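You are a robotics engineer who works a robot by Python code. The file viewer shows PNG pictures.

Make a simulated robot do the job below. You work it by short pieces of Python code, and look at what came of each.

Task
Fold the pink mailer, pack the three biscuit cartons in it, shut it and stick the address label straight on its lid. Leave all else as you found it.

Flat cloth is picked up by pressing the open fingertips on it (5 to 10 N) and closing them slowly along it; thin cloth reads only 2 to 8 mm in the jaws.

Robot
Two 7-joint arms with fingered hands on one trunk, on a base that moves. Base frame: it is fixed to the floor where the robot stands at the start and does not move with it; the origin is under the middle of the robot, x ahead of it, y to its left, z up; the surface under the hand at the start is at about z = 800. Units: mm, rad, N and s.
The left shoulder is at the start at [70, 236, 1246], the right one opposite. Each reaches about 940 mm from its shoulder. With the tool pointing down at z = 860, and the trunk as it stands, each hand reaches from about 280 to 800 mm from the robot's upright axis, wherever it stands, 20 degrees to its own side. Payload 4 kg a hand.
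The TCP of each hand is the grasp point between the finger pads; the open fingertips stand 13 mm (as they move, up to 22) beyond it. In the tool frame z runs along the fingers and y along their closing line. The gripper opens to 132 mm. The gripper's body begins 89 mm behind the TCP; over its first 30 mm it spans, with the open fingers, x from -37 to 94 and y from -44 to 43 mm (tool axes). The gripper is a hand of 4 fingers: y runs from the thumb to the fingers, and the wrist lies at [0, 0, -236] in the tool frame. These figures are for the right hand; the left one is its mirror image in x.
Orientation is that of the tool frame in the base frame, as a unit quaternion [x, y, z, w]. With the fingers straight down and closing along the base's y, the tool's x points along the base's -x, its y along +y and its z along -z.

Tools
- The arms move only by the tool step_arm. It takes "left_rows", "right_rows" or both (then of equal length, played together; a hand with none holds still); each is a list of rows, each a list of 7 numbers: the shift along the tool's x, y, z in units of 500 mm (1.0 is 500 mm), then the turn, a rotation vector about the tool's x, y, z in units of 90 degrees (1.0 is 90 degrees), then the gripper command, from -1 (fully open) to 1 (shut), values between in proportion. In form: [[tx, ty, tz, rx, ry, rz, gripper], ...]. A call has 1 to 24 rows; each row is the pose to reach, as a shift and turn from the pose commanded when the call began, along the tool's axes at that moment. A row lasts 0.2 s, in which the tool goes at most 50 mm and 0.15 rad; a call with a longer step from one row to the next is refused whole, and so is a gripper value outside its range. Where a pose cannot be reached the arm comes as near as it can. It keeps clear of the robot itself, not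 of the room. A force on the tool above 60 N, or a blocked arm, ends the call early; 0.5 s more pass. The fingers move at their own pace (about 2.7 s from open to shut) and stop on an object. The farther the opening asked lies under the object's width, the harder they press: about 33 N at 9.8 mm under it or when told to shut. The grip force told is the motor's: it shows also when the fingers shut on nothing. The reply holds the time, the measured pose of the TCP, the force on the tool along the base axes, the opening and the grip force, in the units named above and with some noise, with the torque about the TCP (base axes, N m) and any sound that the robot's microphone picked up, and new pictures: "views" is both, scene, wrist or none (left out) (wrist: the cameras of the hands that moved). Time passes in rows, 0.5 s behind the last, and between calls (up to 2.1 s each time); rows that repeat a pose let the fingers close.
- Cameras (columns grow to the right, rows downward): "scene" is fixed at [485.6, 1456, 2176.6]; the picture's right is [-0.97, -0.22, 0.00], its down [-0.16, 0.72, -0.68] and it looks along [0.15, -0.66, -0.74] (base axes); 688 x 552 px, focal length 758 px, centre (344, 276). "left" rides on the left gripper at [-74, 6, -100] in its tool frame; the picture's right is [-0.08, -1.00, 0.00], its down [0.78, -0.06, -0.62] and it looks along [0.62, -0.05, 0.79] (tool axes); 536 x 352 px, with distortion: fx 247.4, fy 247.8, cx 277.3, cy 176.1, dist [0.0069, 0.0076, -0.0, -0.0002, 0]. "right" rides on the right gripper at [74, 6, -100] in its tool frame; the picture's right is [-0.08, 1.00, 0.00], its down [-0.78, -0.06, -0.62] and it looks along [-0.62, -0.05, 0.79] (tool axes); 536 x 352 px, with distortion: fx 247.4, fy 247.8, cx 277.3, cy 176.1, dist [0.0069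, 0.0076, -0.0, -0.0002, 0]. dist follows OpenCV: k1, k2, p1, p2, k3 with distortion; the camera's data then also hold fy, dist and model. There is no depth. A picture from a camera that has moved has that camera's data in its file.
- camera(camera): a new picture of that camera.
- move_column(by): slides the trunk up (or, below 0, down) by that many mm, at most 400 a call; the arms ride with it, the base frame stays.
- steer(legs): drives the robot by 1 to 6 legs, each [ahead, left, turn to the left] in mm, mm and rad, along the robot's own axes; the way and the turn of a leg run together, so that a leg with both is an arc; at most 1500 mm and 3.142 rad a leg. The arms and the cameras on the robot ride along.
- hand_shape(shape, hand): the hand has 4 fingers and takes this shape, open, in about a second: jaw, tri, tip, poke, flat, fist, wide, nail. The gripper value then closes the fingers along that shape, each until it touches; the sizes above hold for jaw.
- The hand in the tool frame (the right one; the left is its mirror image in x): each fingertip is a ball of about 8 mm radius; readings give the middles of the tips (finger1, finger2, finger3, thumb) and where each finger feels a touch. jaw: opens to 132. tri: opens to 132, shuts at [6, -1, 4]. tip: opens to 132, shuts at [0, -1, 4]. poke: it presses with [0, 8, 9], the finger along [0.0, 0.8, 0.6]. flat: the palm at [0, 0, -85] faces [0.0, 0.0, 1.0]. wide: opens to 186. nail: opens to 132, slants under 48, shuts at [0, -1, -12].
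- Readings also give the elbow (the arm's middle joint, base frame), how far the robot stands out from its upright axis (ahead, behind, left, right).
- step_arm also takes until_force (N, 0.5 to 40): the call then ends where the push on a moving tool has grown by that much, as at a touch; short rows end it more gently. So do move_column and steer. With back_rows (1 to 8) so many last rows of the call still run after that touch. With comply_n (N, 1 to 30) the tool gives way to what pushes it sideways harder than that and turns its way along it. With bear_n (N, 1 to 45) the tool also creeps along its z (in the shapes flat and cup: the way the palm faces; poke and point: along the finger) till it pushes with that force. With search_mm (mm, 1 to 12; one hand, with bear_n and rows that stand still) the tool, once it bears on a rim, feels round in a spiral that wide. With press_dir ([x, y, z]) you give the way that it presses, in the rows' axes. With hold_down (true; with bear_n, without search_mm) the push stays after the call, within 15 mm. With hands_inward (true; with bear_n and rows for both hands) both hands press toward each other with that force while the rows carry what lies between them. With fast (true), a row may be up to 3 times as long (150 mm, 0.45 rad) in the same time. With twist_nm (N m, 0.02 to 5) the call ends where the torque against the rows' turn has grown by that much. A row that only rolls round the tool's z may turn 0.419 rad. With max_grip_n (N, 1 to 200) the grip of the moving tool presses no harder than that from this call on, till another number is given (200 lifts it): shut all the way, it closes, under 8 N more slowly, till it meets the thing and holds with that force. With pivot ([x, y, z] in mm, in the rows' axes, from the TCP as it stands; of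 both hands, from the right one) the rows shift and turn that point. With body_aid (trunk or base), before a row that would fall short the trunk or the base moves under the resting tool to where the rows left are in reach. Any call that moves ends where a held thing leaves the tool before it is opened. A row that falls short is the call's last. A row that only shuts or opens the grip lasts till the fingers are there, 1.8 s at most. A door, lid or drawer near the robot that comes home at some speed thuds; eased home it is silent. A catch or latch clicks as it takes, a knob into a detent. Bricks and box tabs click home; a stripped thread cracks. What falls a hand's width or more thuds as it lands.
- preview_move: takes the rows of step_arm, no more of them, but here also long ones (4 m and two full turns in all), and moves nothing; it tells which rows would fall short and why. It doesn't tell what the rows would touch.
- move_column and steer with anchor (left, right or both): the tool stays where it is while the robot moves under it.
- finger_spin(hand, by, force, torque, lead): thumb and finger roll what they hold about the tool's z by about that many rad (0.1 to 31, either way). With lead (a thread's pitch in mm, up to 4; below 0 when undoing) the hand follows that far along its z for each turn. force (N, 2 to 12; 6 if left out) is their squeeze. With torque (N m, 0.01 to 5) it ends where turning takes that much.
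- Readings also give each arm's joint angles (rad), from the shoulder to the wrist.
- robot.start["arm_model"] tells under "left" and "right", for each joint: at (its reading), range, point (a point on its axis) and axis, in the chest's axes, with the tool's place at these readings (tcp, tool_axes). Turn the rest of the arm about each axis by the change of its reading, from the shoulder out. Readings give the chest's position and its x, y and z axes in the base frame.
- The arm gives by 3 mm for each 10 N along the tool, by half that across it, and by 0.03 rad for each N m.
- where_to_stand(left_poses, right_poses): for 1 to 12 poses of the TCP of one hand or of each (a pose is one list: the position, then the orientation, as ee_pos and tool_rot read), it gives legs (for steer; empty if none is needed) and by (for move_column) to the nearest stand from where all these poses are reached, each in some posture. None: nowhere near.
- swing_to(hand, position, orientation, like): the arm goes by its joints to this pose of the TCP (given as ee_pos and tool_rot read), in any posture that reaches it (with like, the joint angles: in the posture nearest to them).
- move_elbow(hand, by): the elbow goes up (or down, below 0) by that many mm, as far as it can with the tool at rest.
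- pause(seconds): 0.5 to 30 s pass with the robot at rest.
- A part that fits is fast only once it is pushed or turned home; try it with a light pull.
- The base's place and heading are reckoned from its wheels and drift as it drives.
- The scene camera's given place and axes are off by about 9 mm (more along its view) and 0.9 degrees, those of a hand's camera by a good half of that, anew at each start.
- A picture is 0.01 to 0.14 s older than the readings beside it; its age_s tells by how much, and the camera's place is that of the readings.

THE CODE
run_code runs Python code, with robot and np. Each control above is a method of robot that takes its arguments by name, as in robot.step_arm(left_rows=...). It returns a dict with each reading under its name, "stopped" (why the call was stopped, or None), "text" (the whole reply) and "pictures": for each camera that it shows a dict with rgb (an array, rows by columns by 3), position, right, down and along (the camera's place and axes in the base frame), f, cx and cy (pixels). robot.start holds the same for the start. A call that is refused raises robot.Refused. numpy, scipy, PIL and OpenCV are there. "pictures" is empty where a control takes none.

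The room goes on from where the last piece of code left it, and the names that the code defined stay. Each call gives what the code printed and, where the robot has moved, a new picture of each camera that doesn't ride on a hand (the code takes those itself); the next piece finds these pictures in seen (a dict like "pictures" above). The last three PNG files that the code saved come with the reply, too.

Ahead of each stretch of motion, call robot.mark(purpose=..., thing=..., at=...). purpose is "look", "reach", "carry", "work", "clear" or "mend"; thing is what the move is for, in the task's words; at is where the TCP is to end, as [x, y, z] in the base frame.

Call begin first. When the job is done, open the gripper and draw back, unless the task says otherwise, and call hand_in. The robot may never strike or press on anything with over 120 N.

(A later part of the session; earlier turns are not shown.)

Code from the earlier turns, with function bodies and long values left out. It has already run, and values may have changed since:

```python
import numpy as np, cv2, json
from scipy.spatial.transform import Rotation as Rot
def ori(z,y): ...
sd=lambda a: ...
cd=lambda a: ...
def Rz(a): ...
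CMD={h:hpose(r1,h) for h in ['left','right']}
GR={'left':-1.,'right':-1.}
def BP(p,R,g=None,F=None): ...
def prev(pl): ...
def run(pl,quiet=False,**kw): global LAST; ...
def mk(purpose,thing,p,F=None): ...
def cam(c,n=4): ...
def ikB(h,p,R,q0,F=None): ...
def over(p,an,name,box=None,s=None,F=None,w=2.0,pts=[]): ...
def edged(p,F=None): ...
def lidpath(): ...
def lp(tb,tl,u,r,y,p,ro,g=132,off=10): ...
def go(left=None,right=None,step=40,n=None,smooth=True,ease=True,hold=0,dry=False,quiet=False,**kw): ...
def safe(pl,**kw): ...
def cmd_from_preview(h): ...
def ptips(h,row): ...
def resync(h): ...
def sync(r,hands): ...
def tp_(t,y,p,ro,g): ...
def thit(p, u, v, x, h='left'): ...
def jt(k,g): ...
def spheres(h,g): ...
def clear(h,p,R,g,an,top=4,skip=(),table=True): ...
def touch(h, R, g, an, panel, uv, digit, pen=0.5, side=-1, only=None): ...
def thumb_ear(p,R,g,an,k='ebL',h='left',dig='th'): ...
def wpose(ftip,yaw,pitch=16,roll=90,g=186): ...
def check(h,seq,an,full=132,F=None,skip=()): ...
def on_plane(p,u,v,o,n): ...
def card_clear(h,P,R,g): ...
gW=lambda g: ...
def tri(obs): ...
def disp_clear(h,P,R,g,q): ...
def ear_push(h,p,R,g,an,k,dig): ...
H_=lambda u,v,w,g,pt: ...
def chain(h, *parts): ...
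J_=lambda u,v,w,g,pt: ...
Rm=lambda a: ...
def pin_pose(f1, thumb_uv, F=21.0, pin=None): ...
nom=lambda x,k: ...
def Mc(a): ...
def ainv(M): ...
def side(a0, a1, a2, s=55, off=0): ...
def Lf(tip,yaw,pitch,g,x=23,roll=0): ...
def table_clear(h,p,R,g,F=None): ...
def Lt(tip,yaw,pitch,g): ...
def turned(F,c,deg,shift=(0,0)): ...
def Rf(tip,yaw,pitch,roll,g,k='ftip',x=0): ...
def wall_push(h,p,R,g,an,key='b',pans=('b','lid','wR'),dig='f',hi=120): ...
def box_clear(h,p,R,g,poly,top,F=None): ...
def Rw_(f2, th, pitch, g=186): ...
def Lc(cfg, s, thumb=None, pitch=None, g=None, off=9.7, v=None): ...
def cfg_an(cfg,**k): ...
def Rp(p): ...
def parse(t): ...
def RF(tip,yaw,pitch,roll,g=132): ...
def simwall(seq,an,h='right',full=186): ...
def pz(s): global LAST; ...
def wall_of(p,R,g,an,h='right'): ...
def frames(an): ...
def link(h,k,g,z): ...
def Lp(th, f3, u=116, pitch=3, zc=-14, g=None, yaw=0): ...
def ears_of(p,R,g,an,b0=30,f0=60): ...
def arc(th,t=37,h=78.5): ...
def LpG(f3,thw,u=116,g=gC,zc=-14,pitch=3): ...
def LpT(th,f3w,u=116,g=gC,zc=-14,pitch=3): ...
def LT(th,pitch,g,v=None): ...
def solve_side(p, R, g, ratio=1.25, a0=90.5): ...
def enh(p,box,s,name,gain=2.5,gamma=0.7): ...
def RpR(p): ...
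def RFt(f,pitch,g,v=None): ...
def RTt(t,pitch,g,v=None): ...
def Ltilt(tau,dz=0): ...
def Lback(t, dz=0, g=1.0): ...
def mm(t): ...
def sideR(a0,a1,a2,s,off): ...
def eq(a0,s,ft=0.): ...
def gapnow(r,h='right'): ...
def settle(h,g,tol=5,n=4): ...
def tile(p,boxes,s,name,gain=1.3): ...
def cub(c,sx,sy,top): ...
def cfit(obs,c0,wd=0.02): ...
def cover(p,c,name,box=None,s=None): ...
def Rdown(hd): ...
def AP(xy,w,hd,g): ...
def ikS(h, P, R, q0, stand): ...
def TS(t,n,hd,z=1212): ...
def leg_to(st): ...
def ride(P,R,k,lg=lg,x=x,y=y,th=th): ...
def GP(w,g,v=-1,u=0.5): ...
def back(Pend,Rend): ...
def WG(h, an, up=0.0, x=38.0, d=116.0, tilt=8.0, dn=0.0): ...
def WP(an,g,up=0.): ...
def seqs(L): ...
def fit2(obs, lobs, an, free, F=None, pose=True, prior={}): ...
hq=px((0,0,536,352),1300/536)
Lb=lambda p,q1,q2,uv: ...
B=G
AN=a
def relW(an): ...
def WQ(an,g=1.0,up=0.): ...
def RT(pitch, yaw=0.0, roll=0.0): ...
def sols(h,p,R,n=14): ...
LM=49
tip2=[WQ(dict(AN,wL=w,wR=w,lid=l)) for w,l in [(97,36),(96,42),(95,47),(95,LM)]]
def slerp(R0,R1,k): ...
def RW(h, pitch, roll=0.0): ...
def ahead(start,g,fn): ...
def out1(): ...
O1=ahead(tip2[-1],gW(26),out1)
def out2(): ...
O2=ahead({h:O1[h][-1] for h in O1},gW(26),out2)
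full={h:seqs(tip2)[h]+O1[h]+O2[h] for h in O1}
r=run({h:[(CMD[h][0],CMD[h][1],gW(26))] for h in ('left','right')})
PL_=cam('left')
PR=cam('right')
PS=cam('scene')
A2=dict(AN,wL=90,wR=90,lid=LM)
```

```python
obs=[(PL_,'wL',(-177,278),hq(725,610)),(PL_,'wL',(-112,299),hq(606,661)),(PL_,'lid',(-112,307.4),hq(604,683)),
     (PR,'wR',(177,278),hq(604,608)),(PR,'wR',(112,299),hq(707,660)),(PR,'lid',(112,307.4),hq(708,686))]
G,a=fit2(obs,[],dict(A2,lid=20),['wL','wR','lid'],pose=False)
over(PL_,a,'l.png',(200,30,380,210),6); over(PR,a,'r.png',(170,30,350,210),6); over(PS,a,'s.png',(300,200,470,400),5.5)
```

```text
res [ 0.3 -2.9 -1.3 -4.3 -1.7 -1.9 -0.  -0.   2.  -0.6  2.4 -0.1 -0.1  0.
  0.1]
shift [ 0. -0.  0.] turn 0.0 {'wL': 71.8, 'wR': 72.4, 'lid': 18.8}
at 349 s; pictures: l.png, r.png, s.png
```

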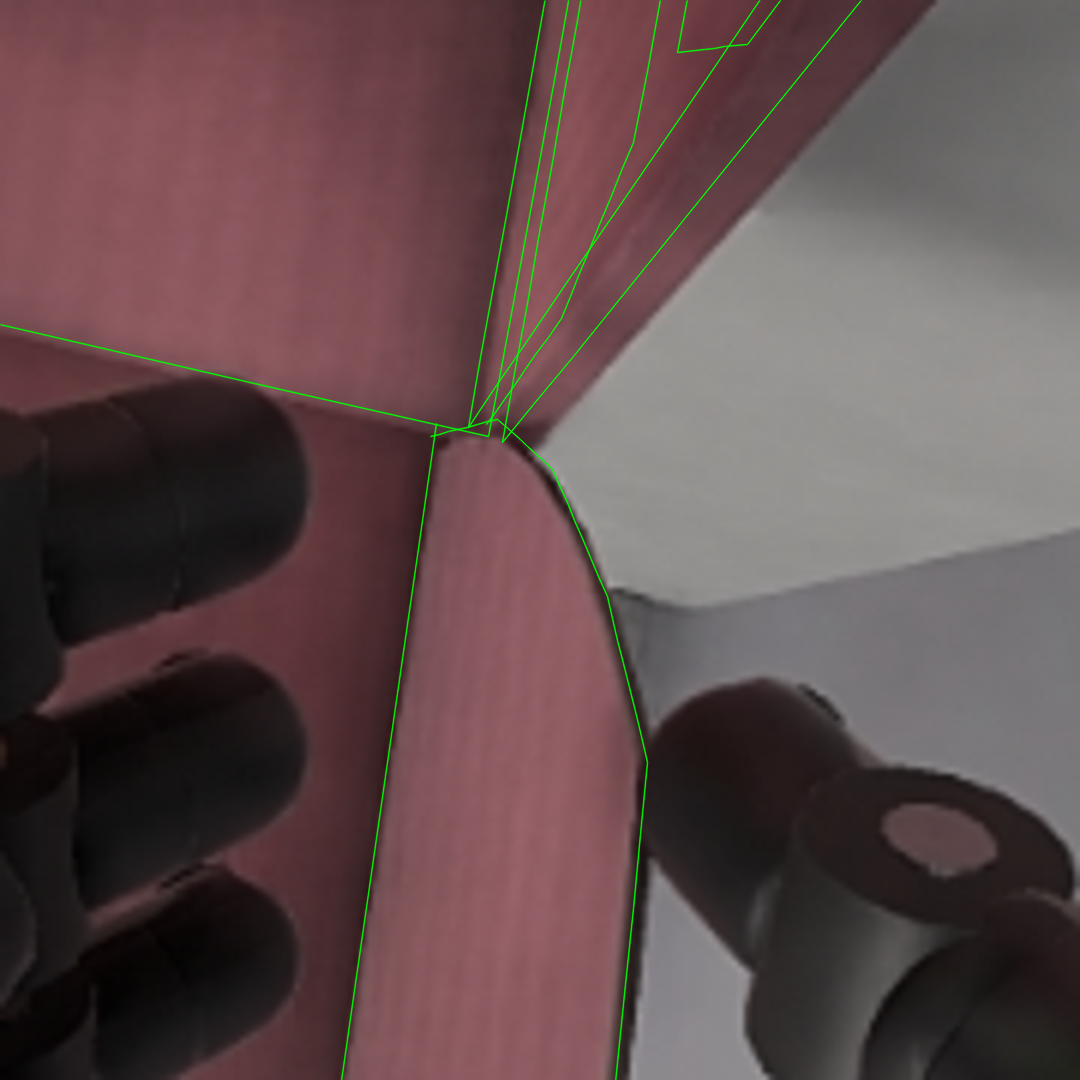

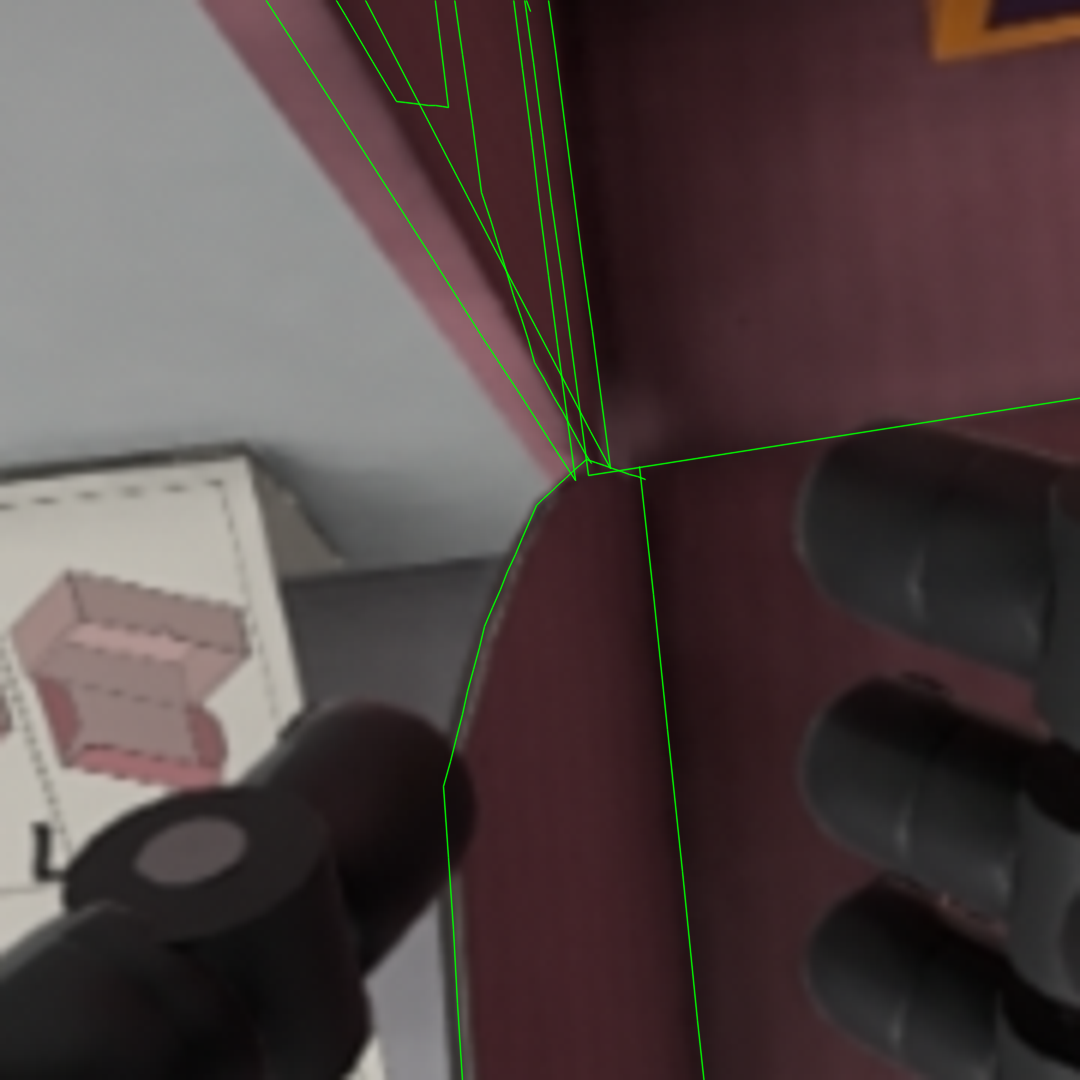

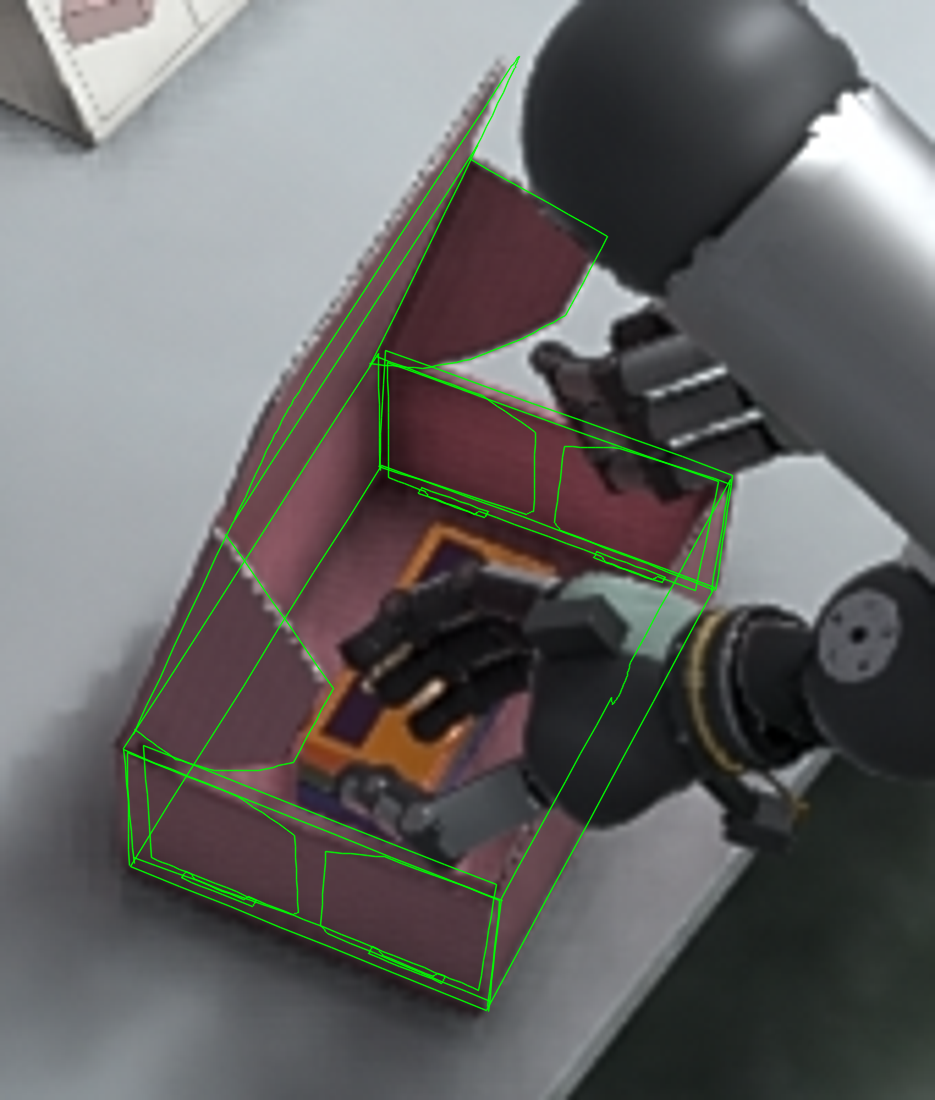

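```python
enh(PL_,(250,60,340,150),11,'l2.png',2.0,0.7); enh(PR,(215,60,305,150),11,'r2.png',2.6,0.7); enh(PS,(300,200,470,400),5.5,'s2.png',1.3,0.8)
```

```text
at 349 s; pictures: l2.png, r2.png, s2.png
```

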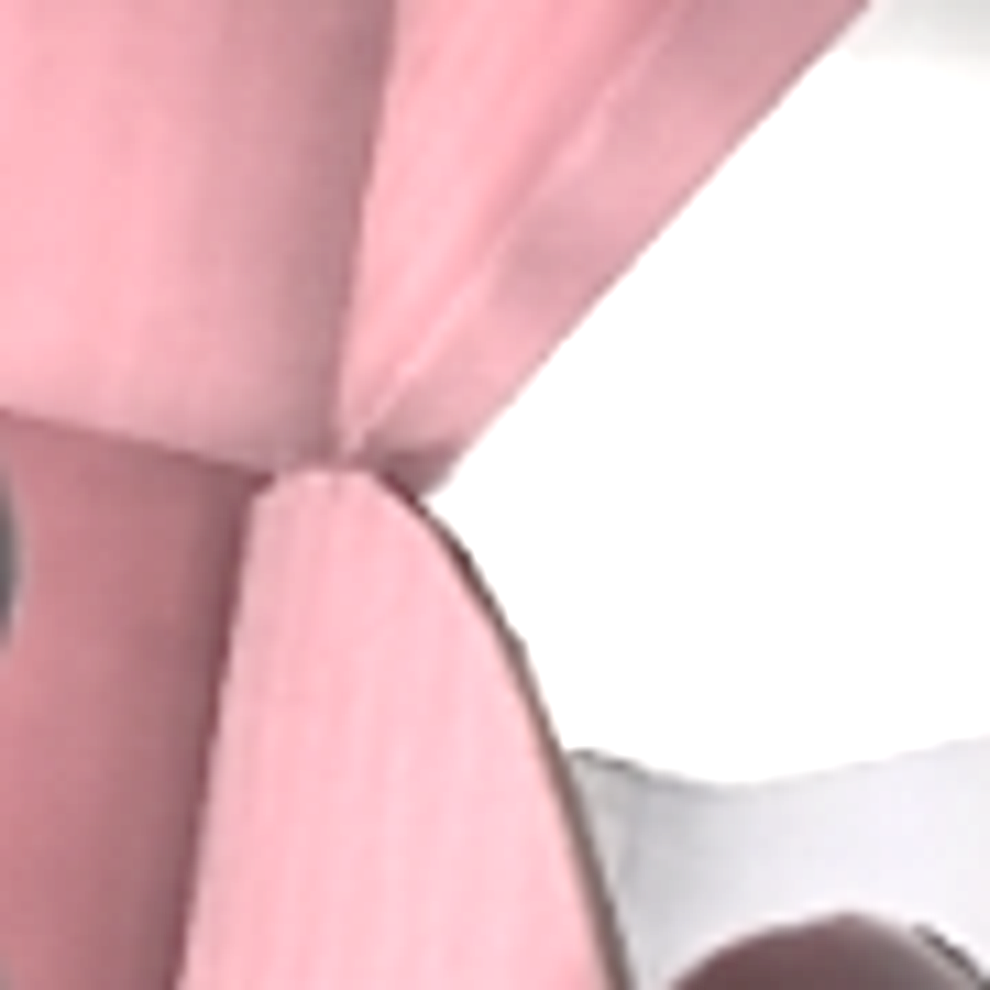

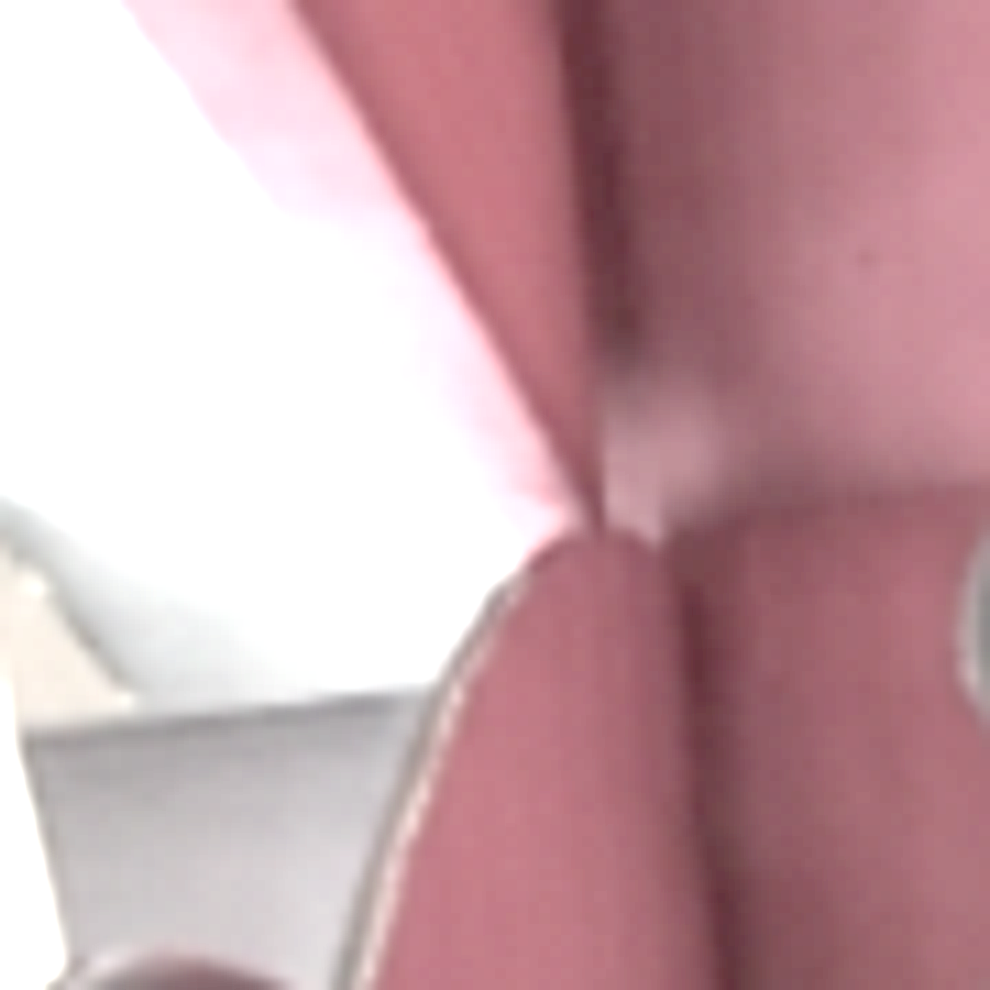

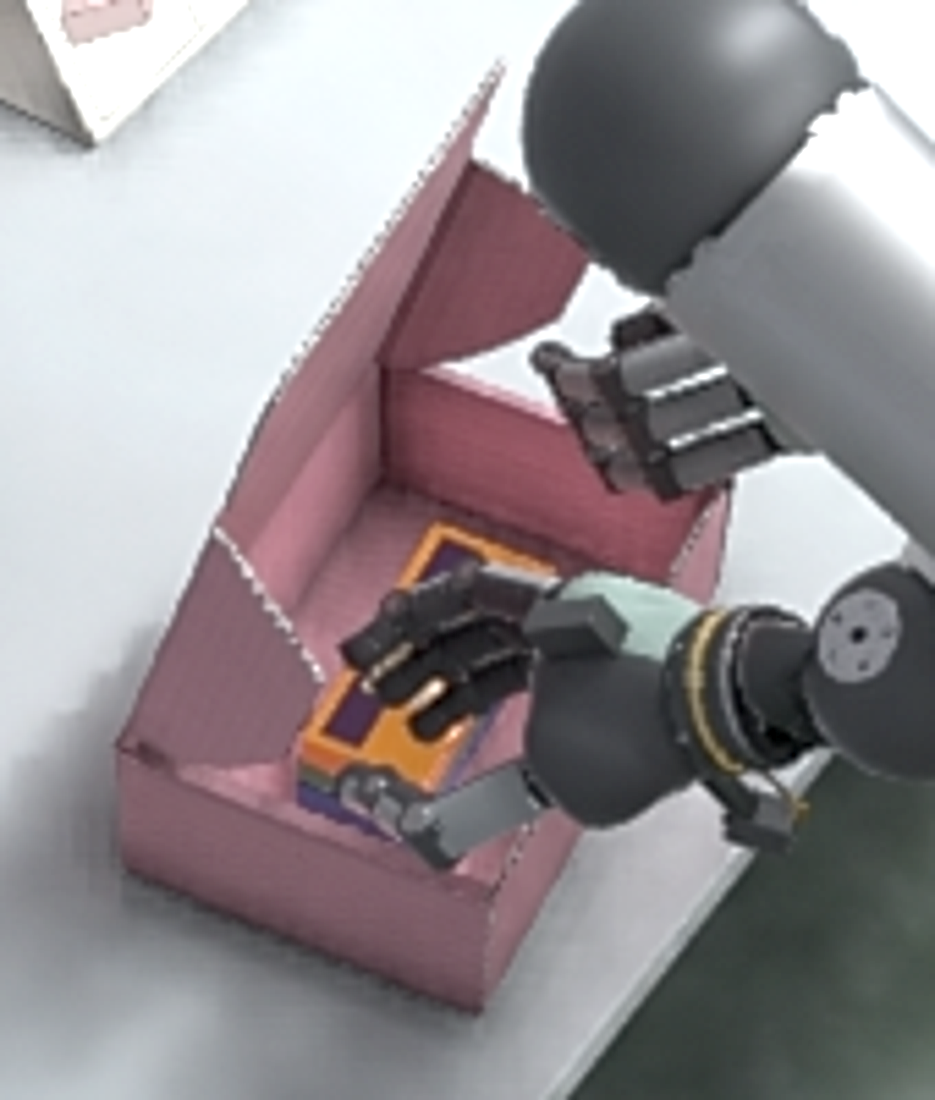

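```python
AN=dict(a); print({k:round(float(AN[k]),1) for k in ('lid','wL','wR','b')})
def WPx(an,g,x=40.,up=0.): return {h:BP(*WG(h,an,up,x=x),g) for h in ('left','right')}
P1=WPx(AN,gW(28),x=84); P2=WPx(AN,gW(28),x=60); P3=WPx(AN,gW(28),x=41)
appr={h:chain(h,([P1[h]],5),([P2[h]],1),([P3[h]],2)) for h in P1}
for h in appr: print(h,[B.inv(s[0]).round(0).tolist() for s in appr[h]],check(h,appr[h],AN,186)[:4])
Lf=[WPx(dict(AN,wL=w,wR=w,lid=l),1.0,x=41) for w,l in [(78,18.5),(85,18.5),(92,19),(97,21),(97,26),(97,32),(96,38),(95,43),(94,46),(94,47)]]
prev({h:appr[h]+seqs(Lf)[h] for h in appr})
print([B.inv(x['right'][0]).round(0).tolist() for x in Lf])
# reach of the shut right hand, thumb above, along the tuck's way
q=np.array([2.07,0.26,-2.04,1.52,-1.23,0.41,-0.3])
for p,pit in [((30,-85,240),90),((30,-90,215),75),((30,-100,180),58),((30,-95,130),50),((30,-82,100),50),((30,-82,82),50)]:
    q,e,er,pts=ikB('right',np.array(p,float),RW('right',pit,90),q); print(p,pit,q.round(2),round(e,1),round(er,3),pts[3].round(0))
```

```text
{'lid': 18.8, 'wL': 71.8, 'wR': 72.4, 'b': 87.0}
left [[-113.0, -28.0, 140.0], [-119.0, -28.0, 147.0], [-125.0, -27.0, 155.0], [-131.0, -27.0, 162.0], [-138.0, -27.0, 169.0], [-130.0, -5.0, 175.0], [-127.0, 4.0, 178.0], [-124.0, 12.0, 180.0]] [(4, 12.6, 'wL', 'f3tip'), (5, 12.6, 'wL', 'f3tip'), (6, 12.6, 'wL', 'f2tip'), (7, 12.6, 'wL', 'f2tip')]
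right [[112.0, -30.0, 138.0], [118.0, -29.0, 146.0], [125.0, -28.0, 154.0], [131.0, -28.0, 161.0], [137.0, -27.0, 169.0], [130.0, -5.0, 175.0], [127.0, 3.0, 178.0], [124.0, 12.0, 180.0]] [(4, 12.6, 'wR', 'f3tip'), (5, 12.6, 'wR', 'f3tip'), (6, 12.6, 'wR', 'f3tip'), (7, 12.6, 'wR', 'f3tip')]
PREVIEW every row is in reach
left fingertips at the last pose, as now bent (base frame): [[617.0, 455.0, 913.0], [631.0, 453.0, 931.0], [646.0, 451.0, 949.0], [639.0, 497.0, 930.0]]
right fingertips at the last pose, as now bent (base frame): [[577.0, 288.0, 915.0], [591.0, 283.0, 933.0], [605.0, 278.0, 950.0], [577.0, 241.0, 931.0]]
[[120.0, 12.0, 180.0], [115.0, 11.0, 180.0], [110.0, 10.0, 179.0], [106.0, 7.0, 177.0], [106.0, -2.0, 170.0], [106.0, -11.0, 160.0], [107.0, -20.0, 150.0], [108.0, -26.0, 141.0], [108.0, -29.0, 135.0], [108.0, -30.0, 133.0]]
(30, -85, 240) 90 [ 2.28  0.18 -1.97  1.86 -1.11  0.59  0.05] 0.0 0.0 [ 289. -210.  626.]
(30, -90, 215) 75 [ 2.29  0.18 -1.95  2.1  -1.08  0.24  0.27] 0.0 0.0 [ 290. -213.  630.]
(30, -100, 180) 58 [ 2.29  0.03 -2.    2.31 -1.13 -0.18  0.6 ] 0.0 0.0 [ 237. -208.  628.]
(30, -95, 130) 50 [ 2.17 -0.16 -2.12  2.32 -1.2  -0.45  0.81] 0.0 0.0 [ 175. -188.  588.]
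(30, -82, 100) 50 [ 2.06 -0.15 -2.17  2.25 -1.22 -0.53  0.76] 0.0 0.0 [ 179. -169.  554.]
(30, -82, 82) 50 [ 2.   -0.16 -2.19  2.22 -1.23 -0.58  0.76] 0.0 0.0 [ 176. -160.  534.]
at 349 s; pictures: scene
```

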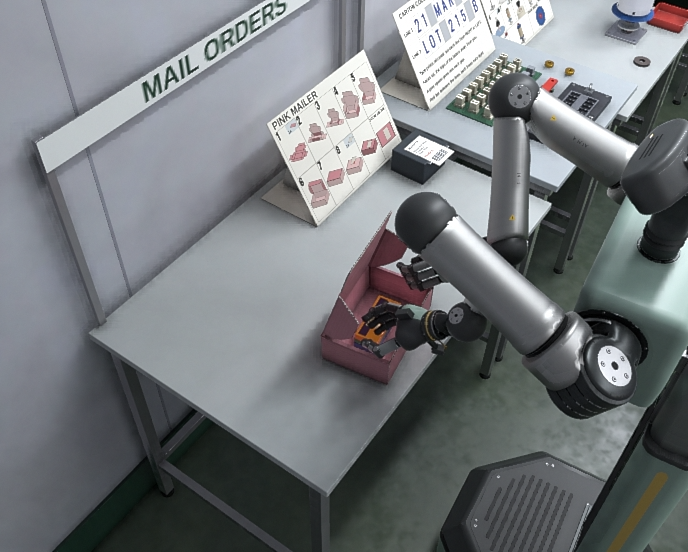

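```python
appr={h:[(p,R,gW(26)) for p,R,g in appr[h]] for h in appr}
mk('mend','lid wings of the mailer',B.inv(appr['right'][-1][0]))
r=safe({h:appr[h]+[(appr[h][-1][0],appr[h][-1][1],1.0)] for h in appr},max_grip_n=25)
PL_=cam('left'); PR=cam('right')
over(PL_,AN,'l.png'); over(PR,AN,'r.png')
```

```text
t 353.5 stopped: None
  left B [-124.9   11.7  180. ] F [-0.3 -0.3 -1.3] gap 0.0 gf 25.0 q [ 2.18  0.6  -2.11  2.13 -1.1  -0.07  1.2 ]
  right B [123.5  14.5 181.2] F [ 0.4 -0.5 -0.6] gap 0.2 gf 25.4 q [ 2.2   0.43 -2.16  2.02 -0.98  0.    1.18]
   left_touch: [[-23.3, 0.9, 5.7], [-0.7, 1.5, 5.1], [23.1, 1.0, 4.0], [0.2, -2.1, 2.9]] | right_touch: [[22.9, 0.6, 5.1], [0.0, 0.3, 5.5], [-22.4, 0.2, 4.9], [0.1, -2.2, 2.7]] | left joints allow a turn about the tool's z of: [4.189, -1.745] | right joints allow a turn about the tool's z of: [1.92, -4.189] | stops so far: 1, the hardest at 64 N
   err left [-0.7 -0.6 -0.1] [-0.6 -0.1  0.1]
   err right [-0.3  2.3  1.1] [-1.3  0.1  0.3]
at 354 s; pictures: scene, l.png, r.png
```

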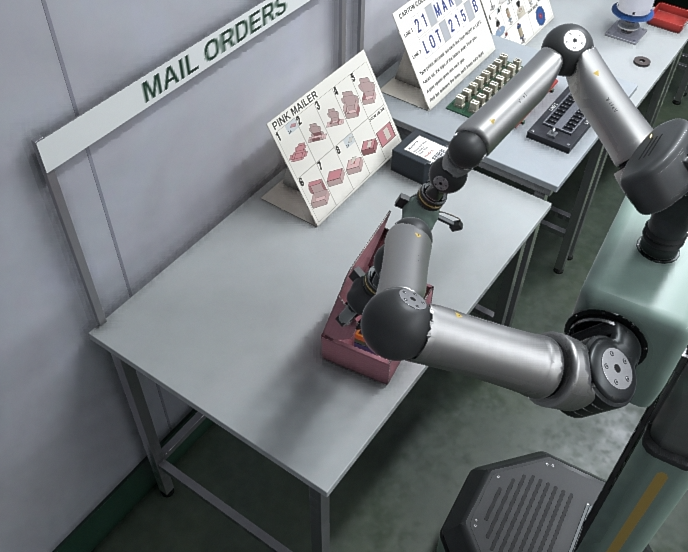

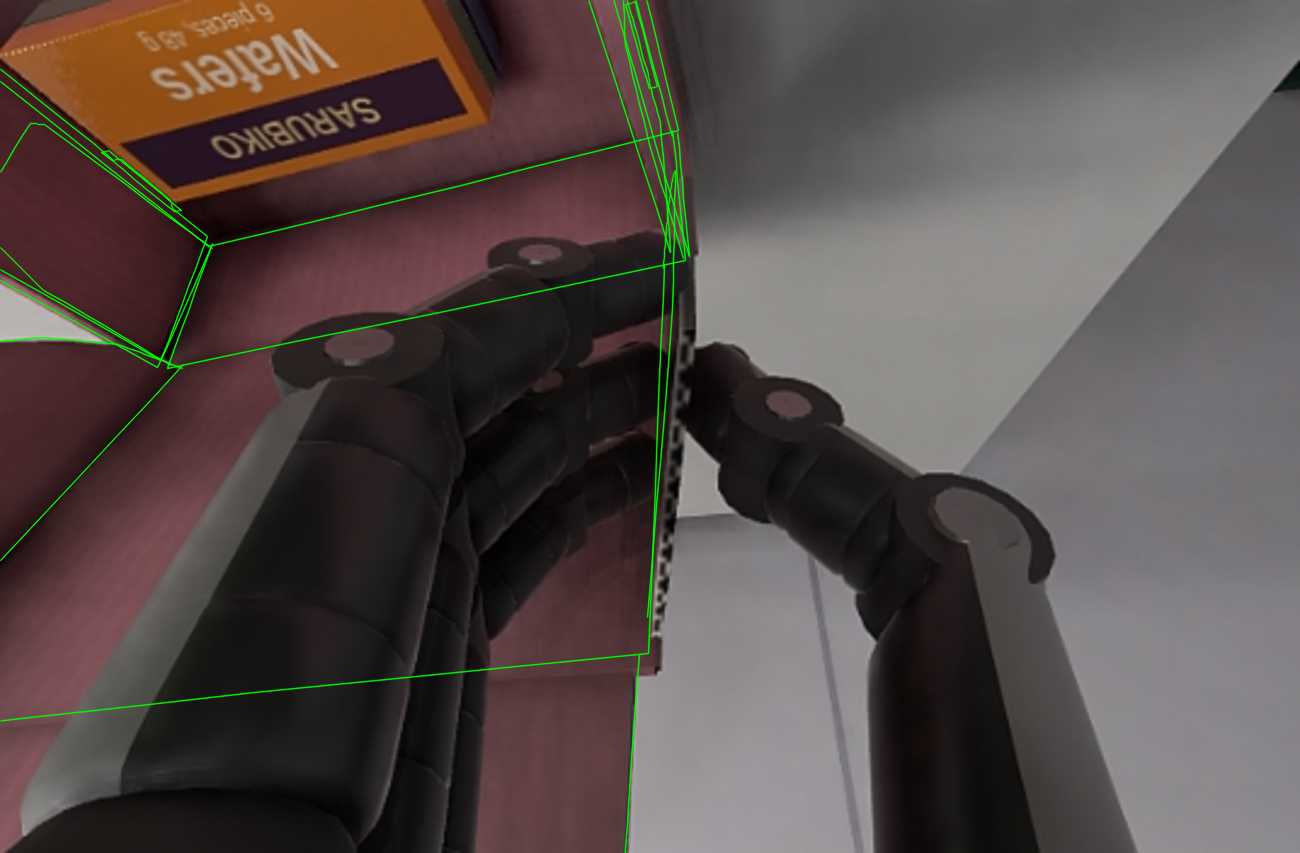

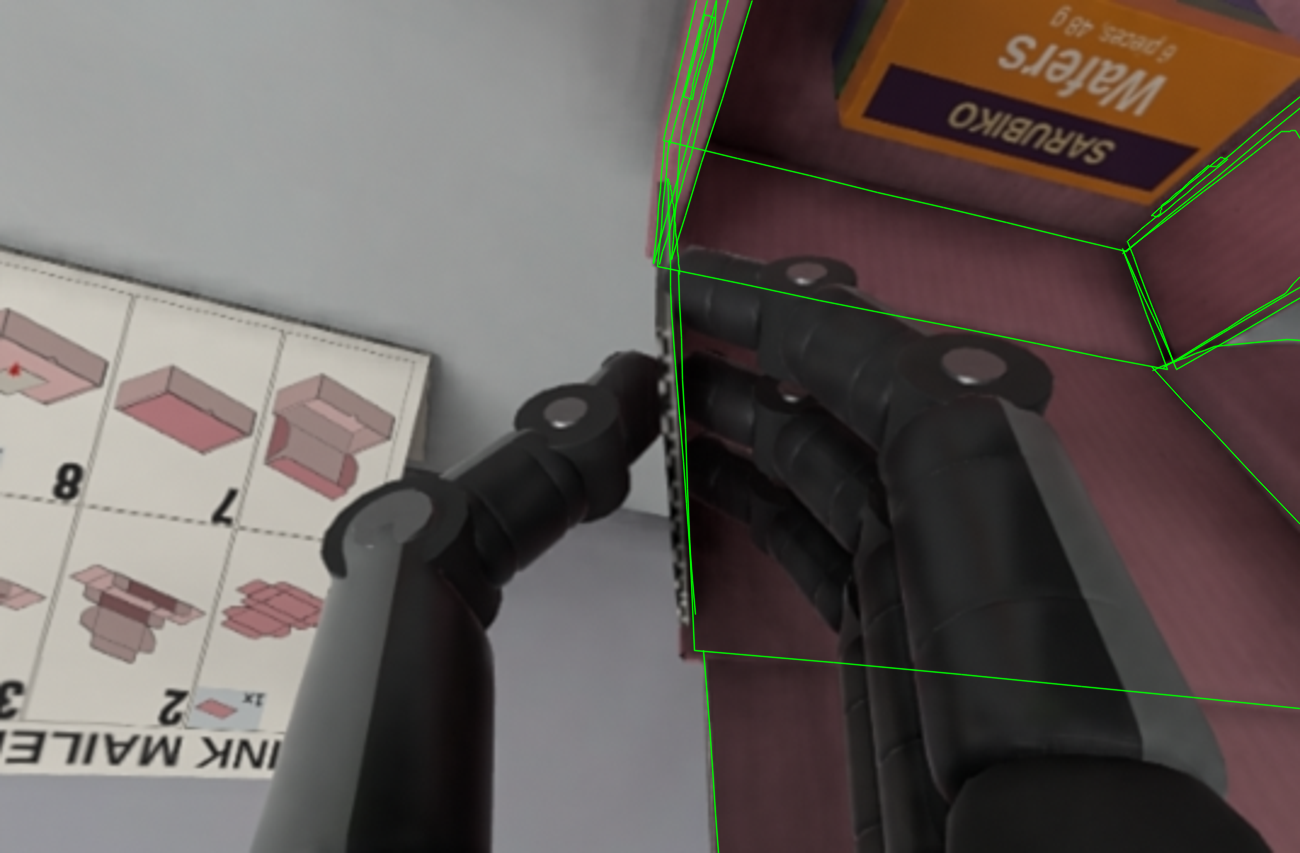

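```python
for h in ('left','right'):
    o=CMD[h]; resync(h); print(h,((CMD[h][0]-o[0])@B.R).round(1),np.degrees(Rot.from_matrix(CMD[h][1]@o[1].T).as_rotvec()@B.R).round(1))
Lf=[WPx(dict(AN,wL=w,wR=w,lid=l),1.0,x=41) for w,l in [(78,18.5),(85,18.5),(92,18.5),(97,20),(97,25),(97,31),(96,37),(95,42),(94,45),(94,46)]]
mk('work','lid wings of the mailer',B.inv(Lf[-1]['right'][0]))
r=safe(seqs(Lf))
print([l for l in r['text'].split('\n') if 'moment' in l])
PL_=cam('left'); PR=cam('right'); PS=cam('scene')
A2=dict(AN,wL=94,wR=94,lid=46)
over(PL_,A2,'l.png'); over(PR,A2,'r.png'); over(PS,A2,'s.png',(290,230,470,400),6)
```

```text
left [-0.1  0.3  0.1] [-0.2  0.  -0. ]
right [-0.3  2.1  1.5] [-1.   0.   0.1]
t 355.9 stopped: None
  left B [-107.9  -29.7  135.1] F [-1.1  0.  -0.2] gap 0.0 gf 24.9 q [ 2.1   0.06 -2.36  2.43 -1.36 -0.81  2.55]
  right B [108.4 -29.1 135.5] F [1.6 0.2 3.4] gap 0.2 gf 25.1 q [ 2.08  0.04 -2.28  2.35 -1.28 -0.8   2.35]
   left_touch: [[-22.7, 0.0, 4.9], [-0.3, 0.7, 5.0], [22.4, 1.0, 4.7], [-0.3, -2.0, 3.1]] | right_touch: [[23.0, 0.3, 4.6], [-0.1, 0.3, 4.4], [-22.9, -0.1, 5.0], [-0.4, -3.8, 2.8]] | left joints allow a turn about the tool's z of: [5.585, -0.524] | right joints allow a turn about the tool's z of: [0.698, -4.014] | stops so far: 1, the hardest at 64 N
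   err left [ 0.4 -0.4  0.3] [ 0.  -0.1  0.1]
   err right [0.1 0.3 0.7] [-0.   0.1  0.2]
['left_moment: [-0.04, -0.03, -0.07]', 'right_moment: [0.01, 0.01, 0.06]']
at 356 s; pictures: scene, l.png, r.png, s.png
```

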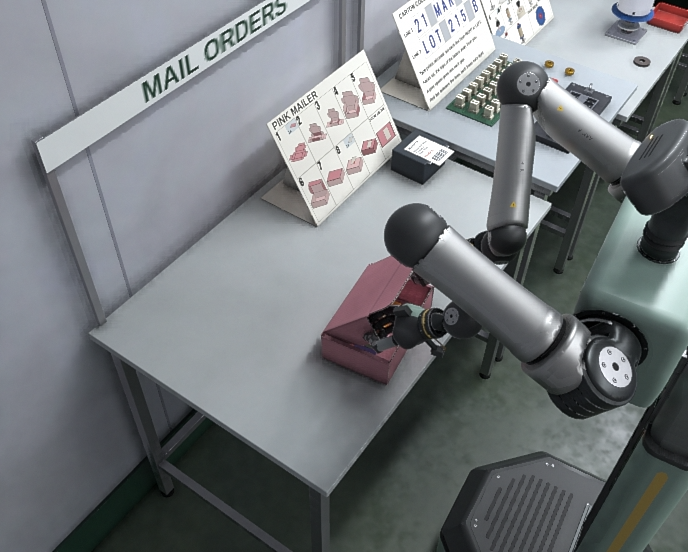

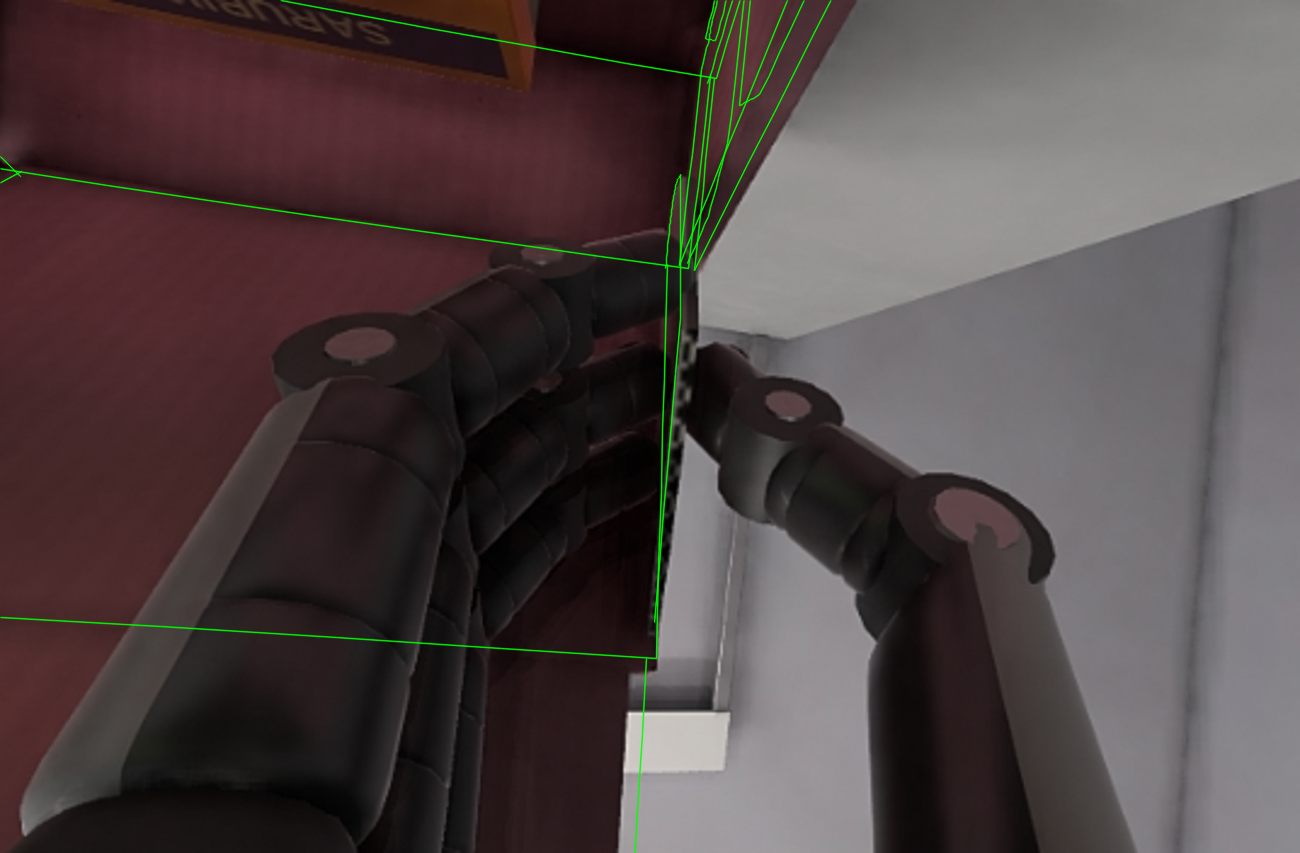

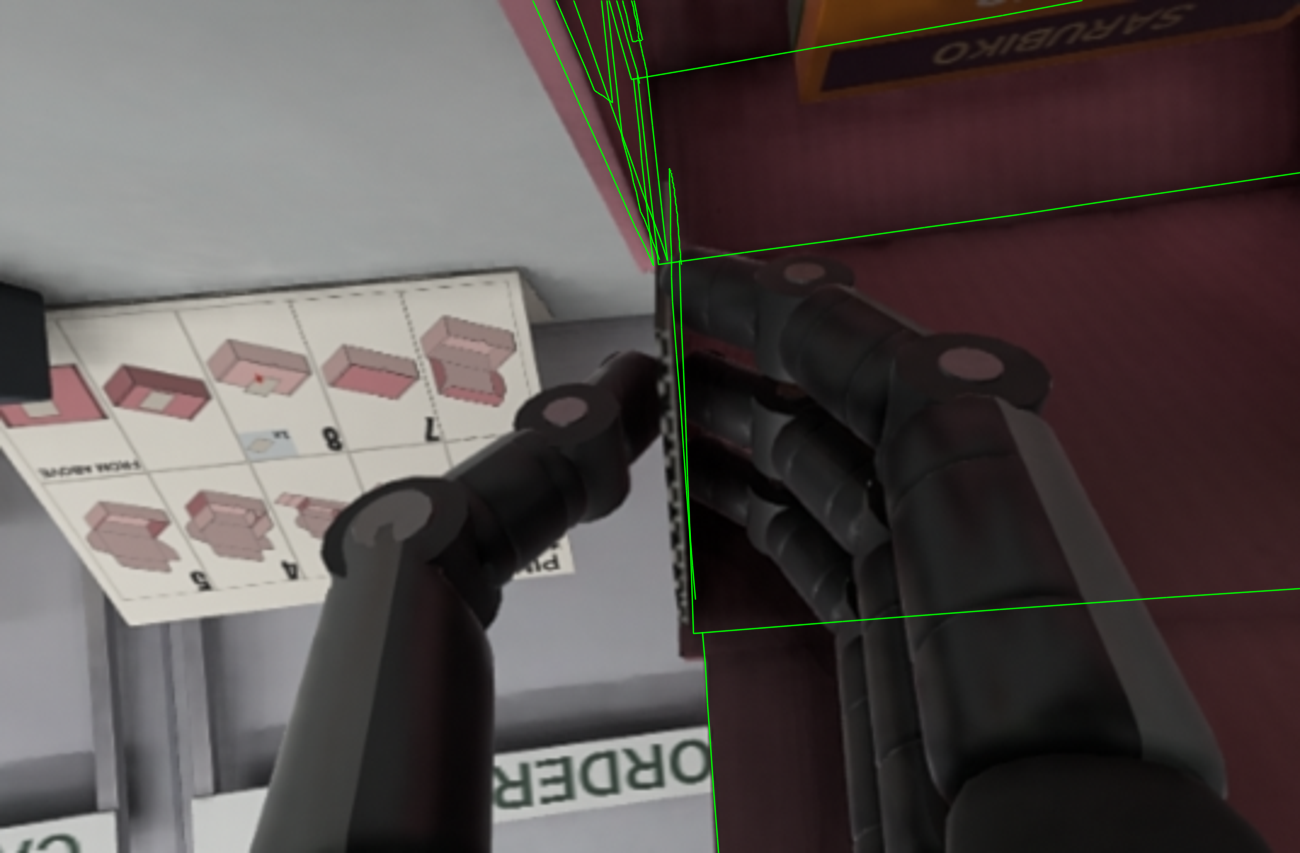

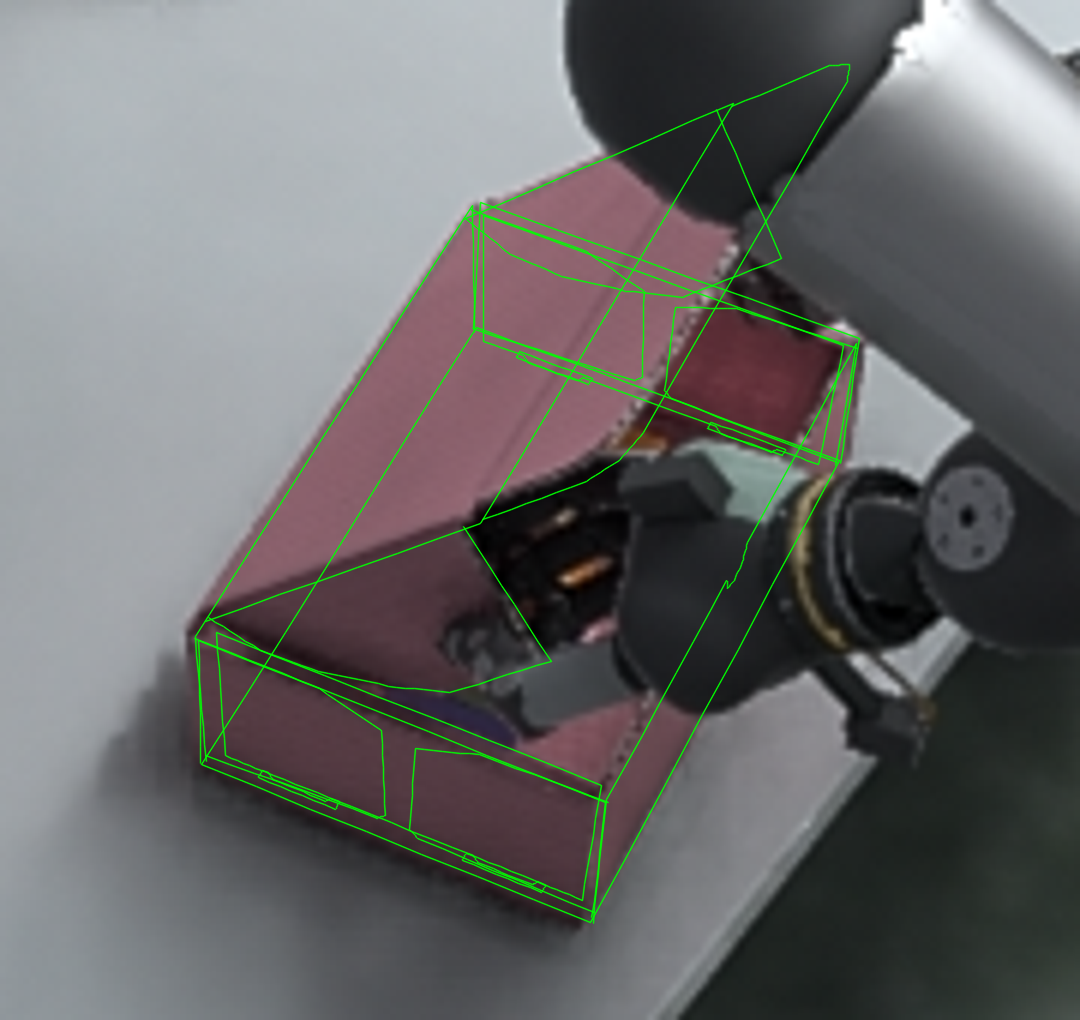

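```python
AN=dict(A2); AT=dict(AN,wR=88)
st={'right':(CMD['right'][0],CMD['right'][1])}
def f_():
    return chain('right',([BP([110,-48,140],RW('right',43),gW(24)),BP([110,-70,143],RW('right',51),gW(24))],3),
       ([BP([106,-105,152],RW('right',65,5),gW(22)),BP([85,-138,192],RW('right',80,40),gW(10)),BP([55,-130,243],RW('right',88,75),gW(0)),BP([35,-88,277],RW('right',90,90),gW(0))],14))
sq=ahead(st,gW(24),f_)
print(check('right',sq,AT,186)[:5])
def handgap(seqR,pL,RL,gl=0):
    nmL,CL,rL=spheres('left',gl); XL_=pL+CL@RL.T; out=[]
    for i,(p,R,g) in enumerate(seqR):
        nm,C,rad=spheres('right',(1-g)/2*186); X=p+C@R.T; D=np.linalg.norm(X[:,None]-XL_[None],axis=2)-rad[:,None]-rL[None]; k=np.unravel_index(D.argmin(),D.shape); out.append((round(D.min(),1),i,nm[k[0]],nmL[k[1]]))
    return sorted(out)[:3]
print(handgap(sq,*CMD['left']))
prev({'right':sq})
```

```text
[(0, 7.6, 'wR', 'thtip'), (1, 12.3, 'wR', 'thtip'), (2, 17.6, 'wR', 'f3tip'), (16, 24.8, 'tuck', 'thtip'), (15, 27.9, 'tuck', 'thtip')]
[(np.float64(70.0), 14, 'f3pip', 'wrist'), (np.float64(71.7), 15, 'f3pip', 'wrist'), (np.float64(72.1), 13, 'f3pip', 'wrist')]
PREVIEW every row is in reach
right fingertips at the last pose, as now bent (base frame): [[530.0, 328.0, 1072.0], [535.0, 351.0, 1072.0], [541.0, 373.0, 1072.0], [550.0, 347.0, 1074.0]]
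at 356 s; pictures: scene
```

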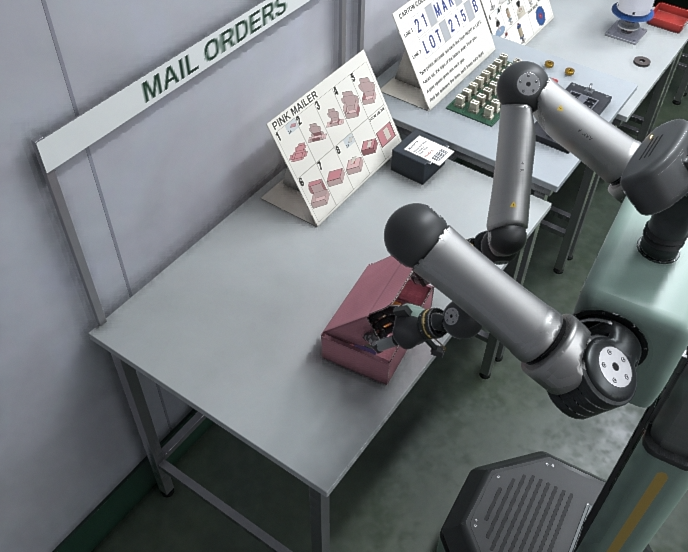

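```python
mk('reach','tuck flap of the mailer',[35,-88,277])
r=run({'right':[(CMD['right'][0],CMD['right'][1],gW(24))]},quiet=True); print(r['stopped'],r['right_finger_gap'],gapnow(r))
if not r['stopped'] and gapnow(r)>18: r=run({'right':sq})
PL_=cam('left'); PR=cam('right'); PS=cam('scene')
over(PL_,AT,'l.png'); over(PR,AT,'r.png'); over(PS,AT,'s.png',(290,210,480,400),5.5)
```

```text
None 24.2 24.7
t 362.5 stopped: None
  left B [-107.9  -30.1  135.7] F [ 0.6 -1.   2.4] gap 0.0 gf 24.7 q [ 2.09  0.07 -2.36  2.43 -1.36 -0.81  2.54]
  right B [ 34.9 -86.9 274.6] F [-0.5  0.5 -0.5] gap 0.0 gf 25.2 q [ 2.41  0.18 -2.02  1.87 -1.04  0.7   0.07]
   left_touch: [[-23.1, 0.5, 4.7], [-0.4, 1.0, 4.7], [23.2, 2.5, 5.0], [-0.4, -1.5, 3.2]] | right joints allow a turn about the tool's z of: [2.967, -3.316] | stops so far: 1, the hardest at 64 N
   err right [-0.1  1.1 -2.4] [-0.  -0.  -0.1]
at 364 s; pictures: scene, l.png, r.png, s.png
```

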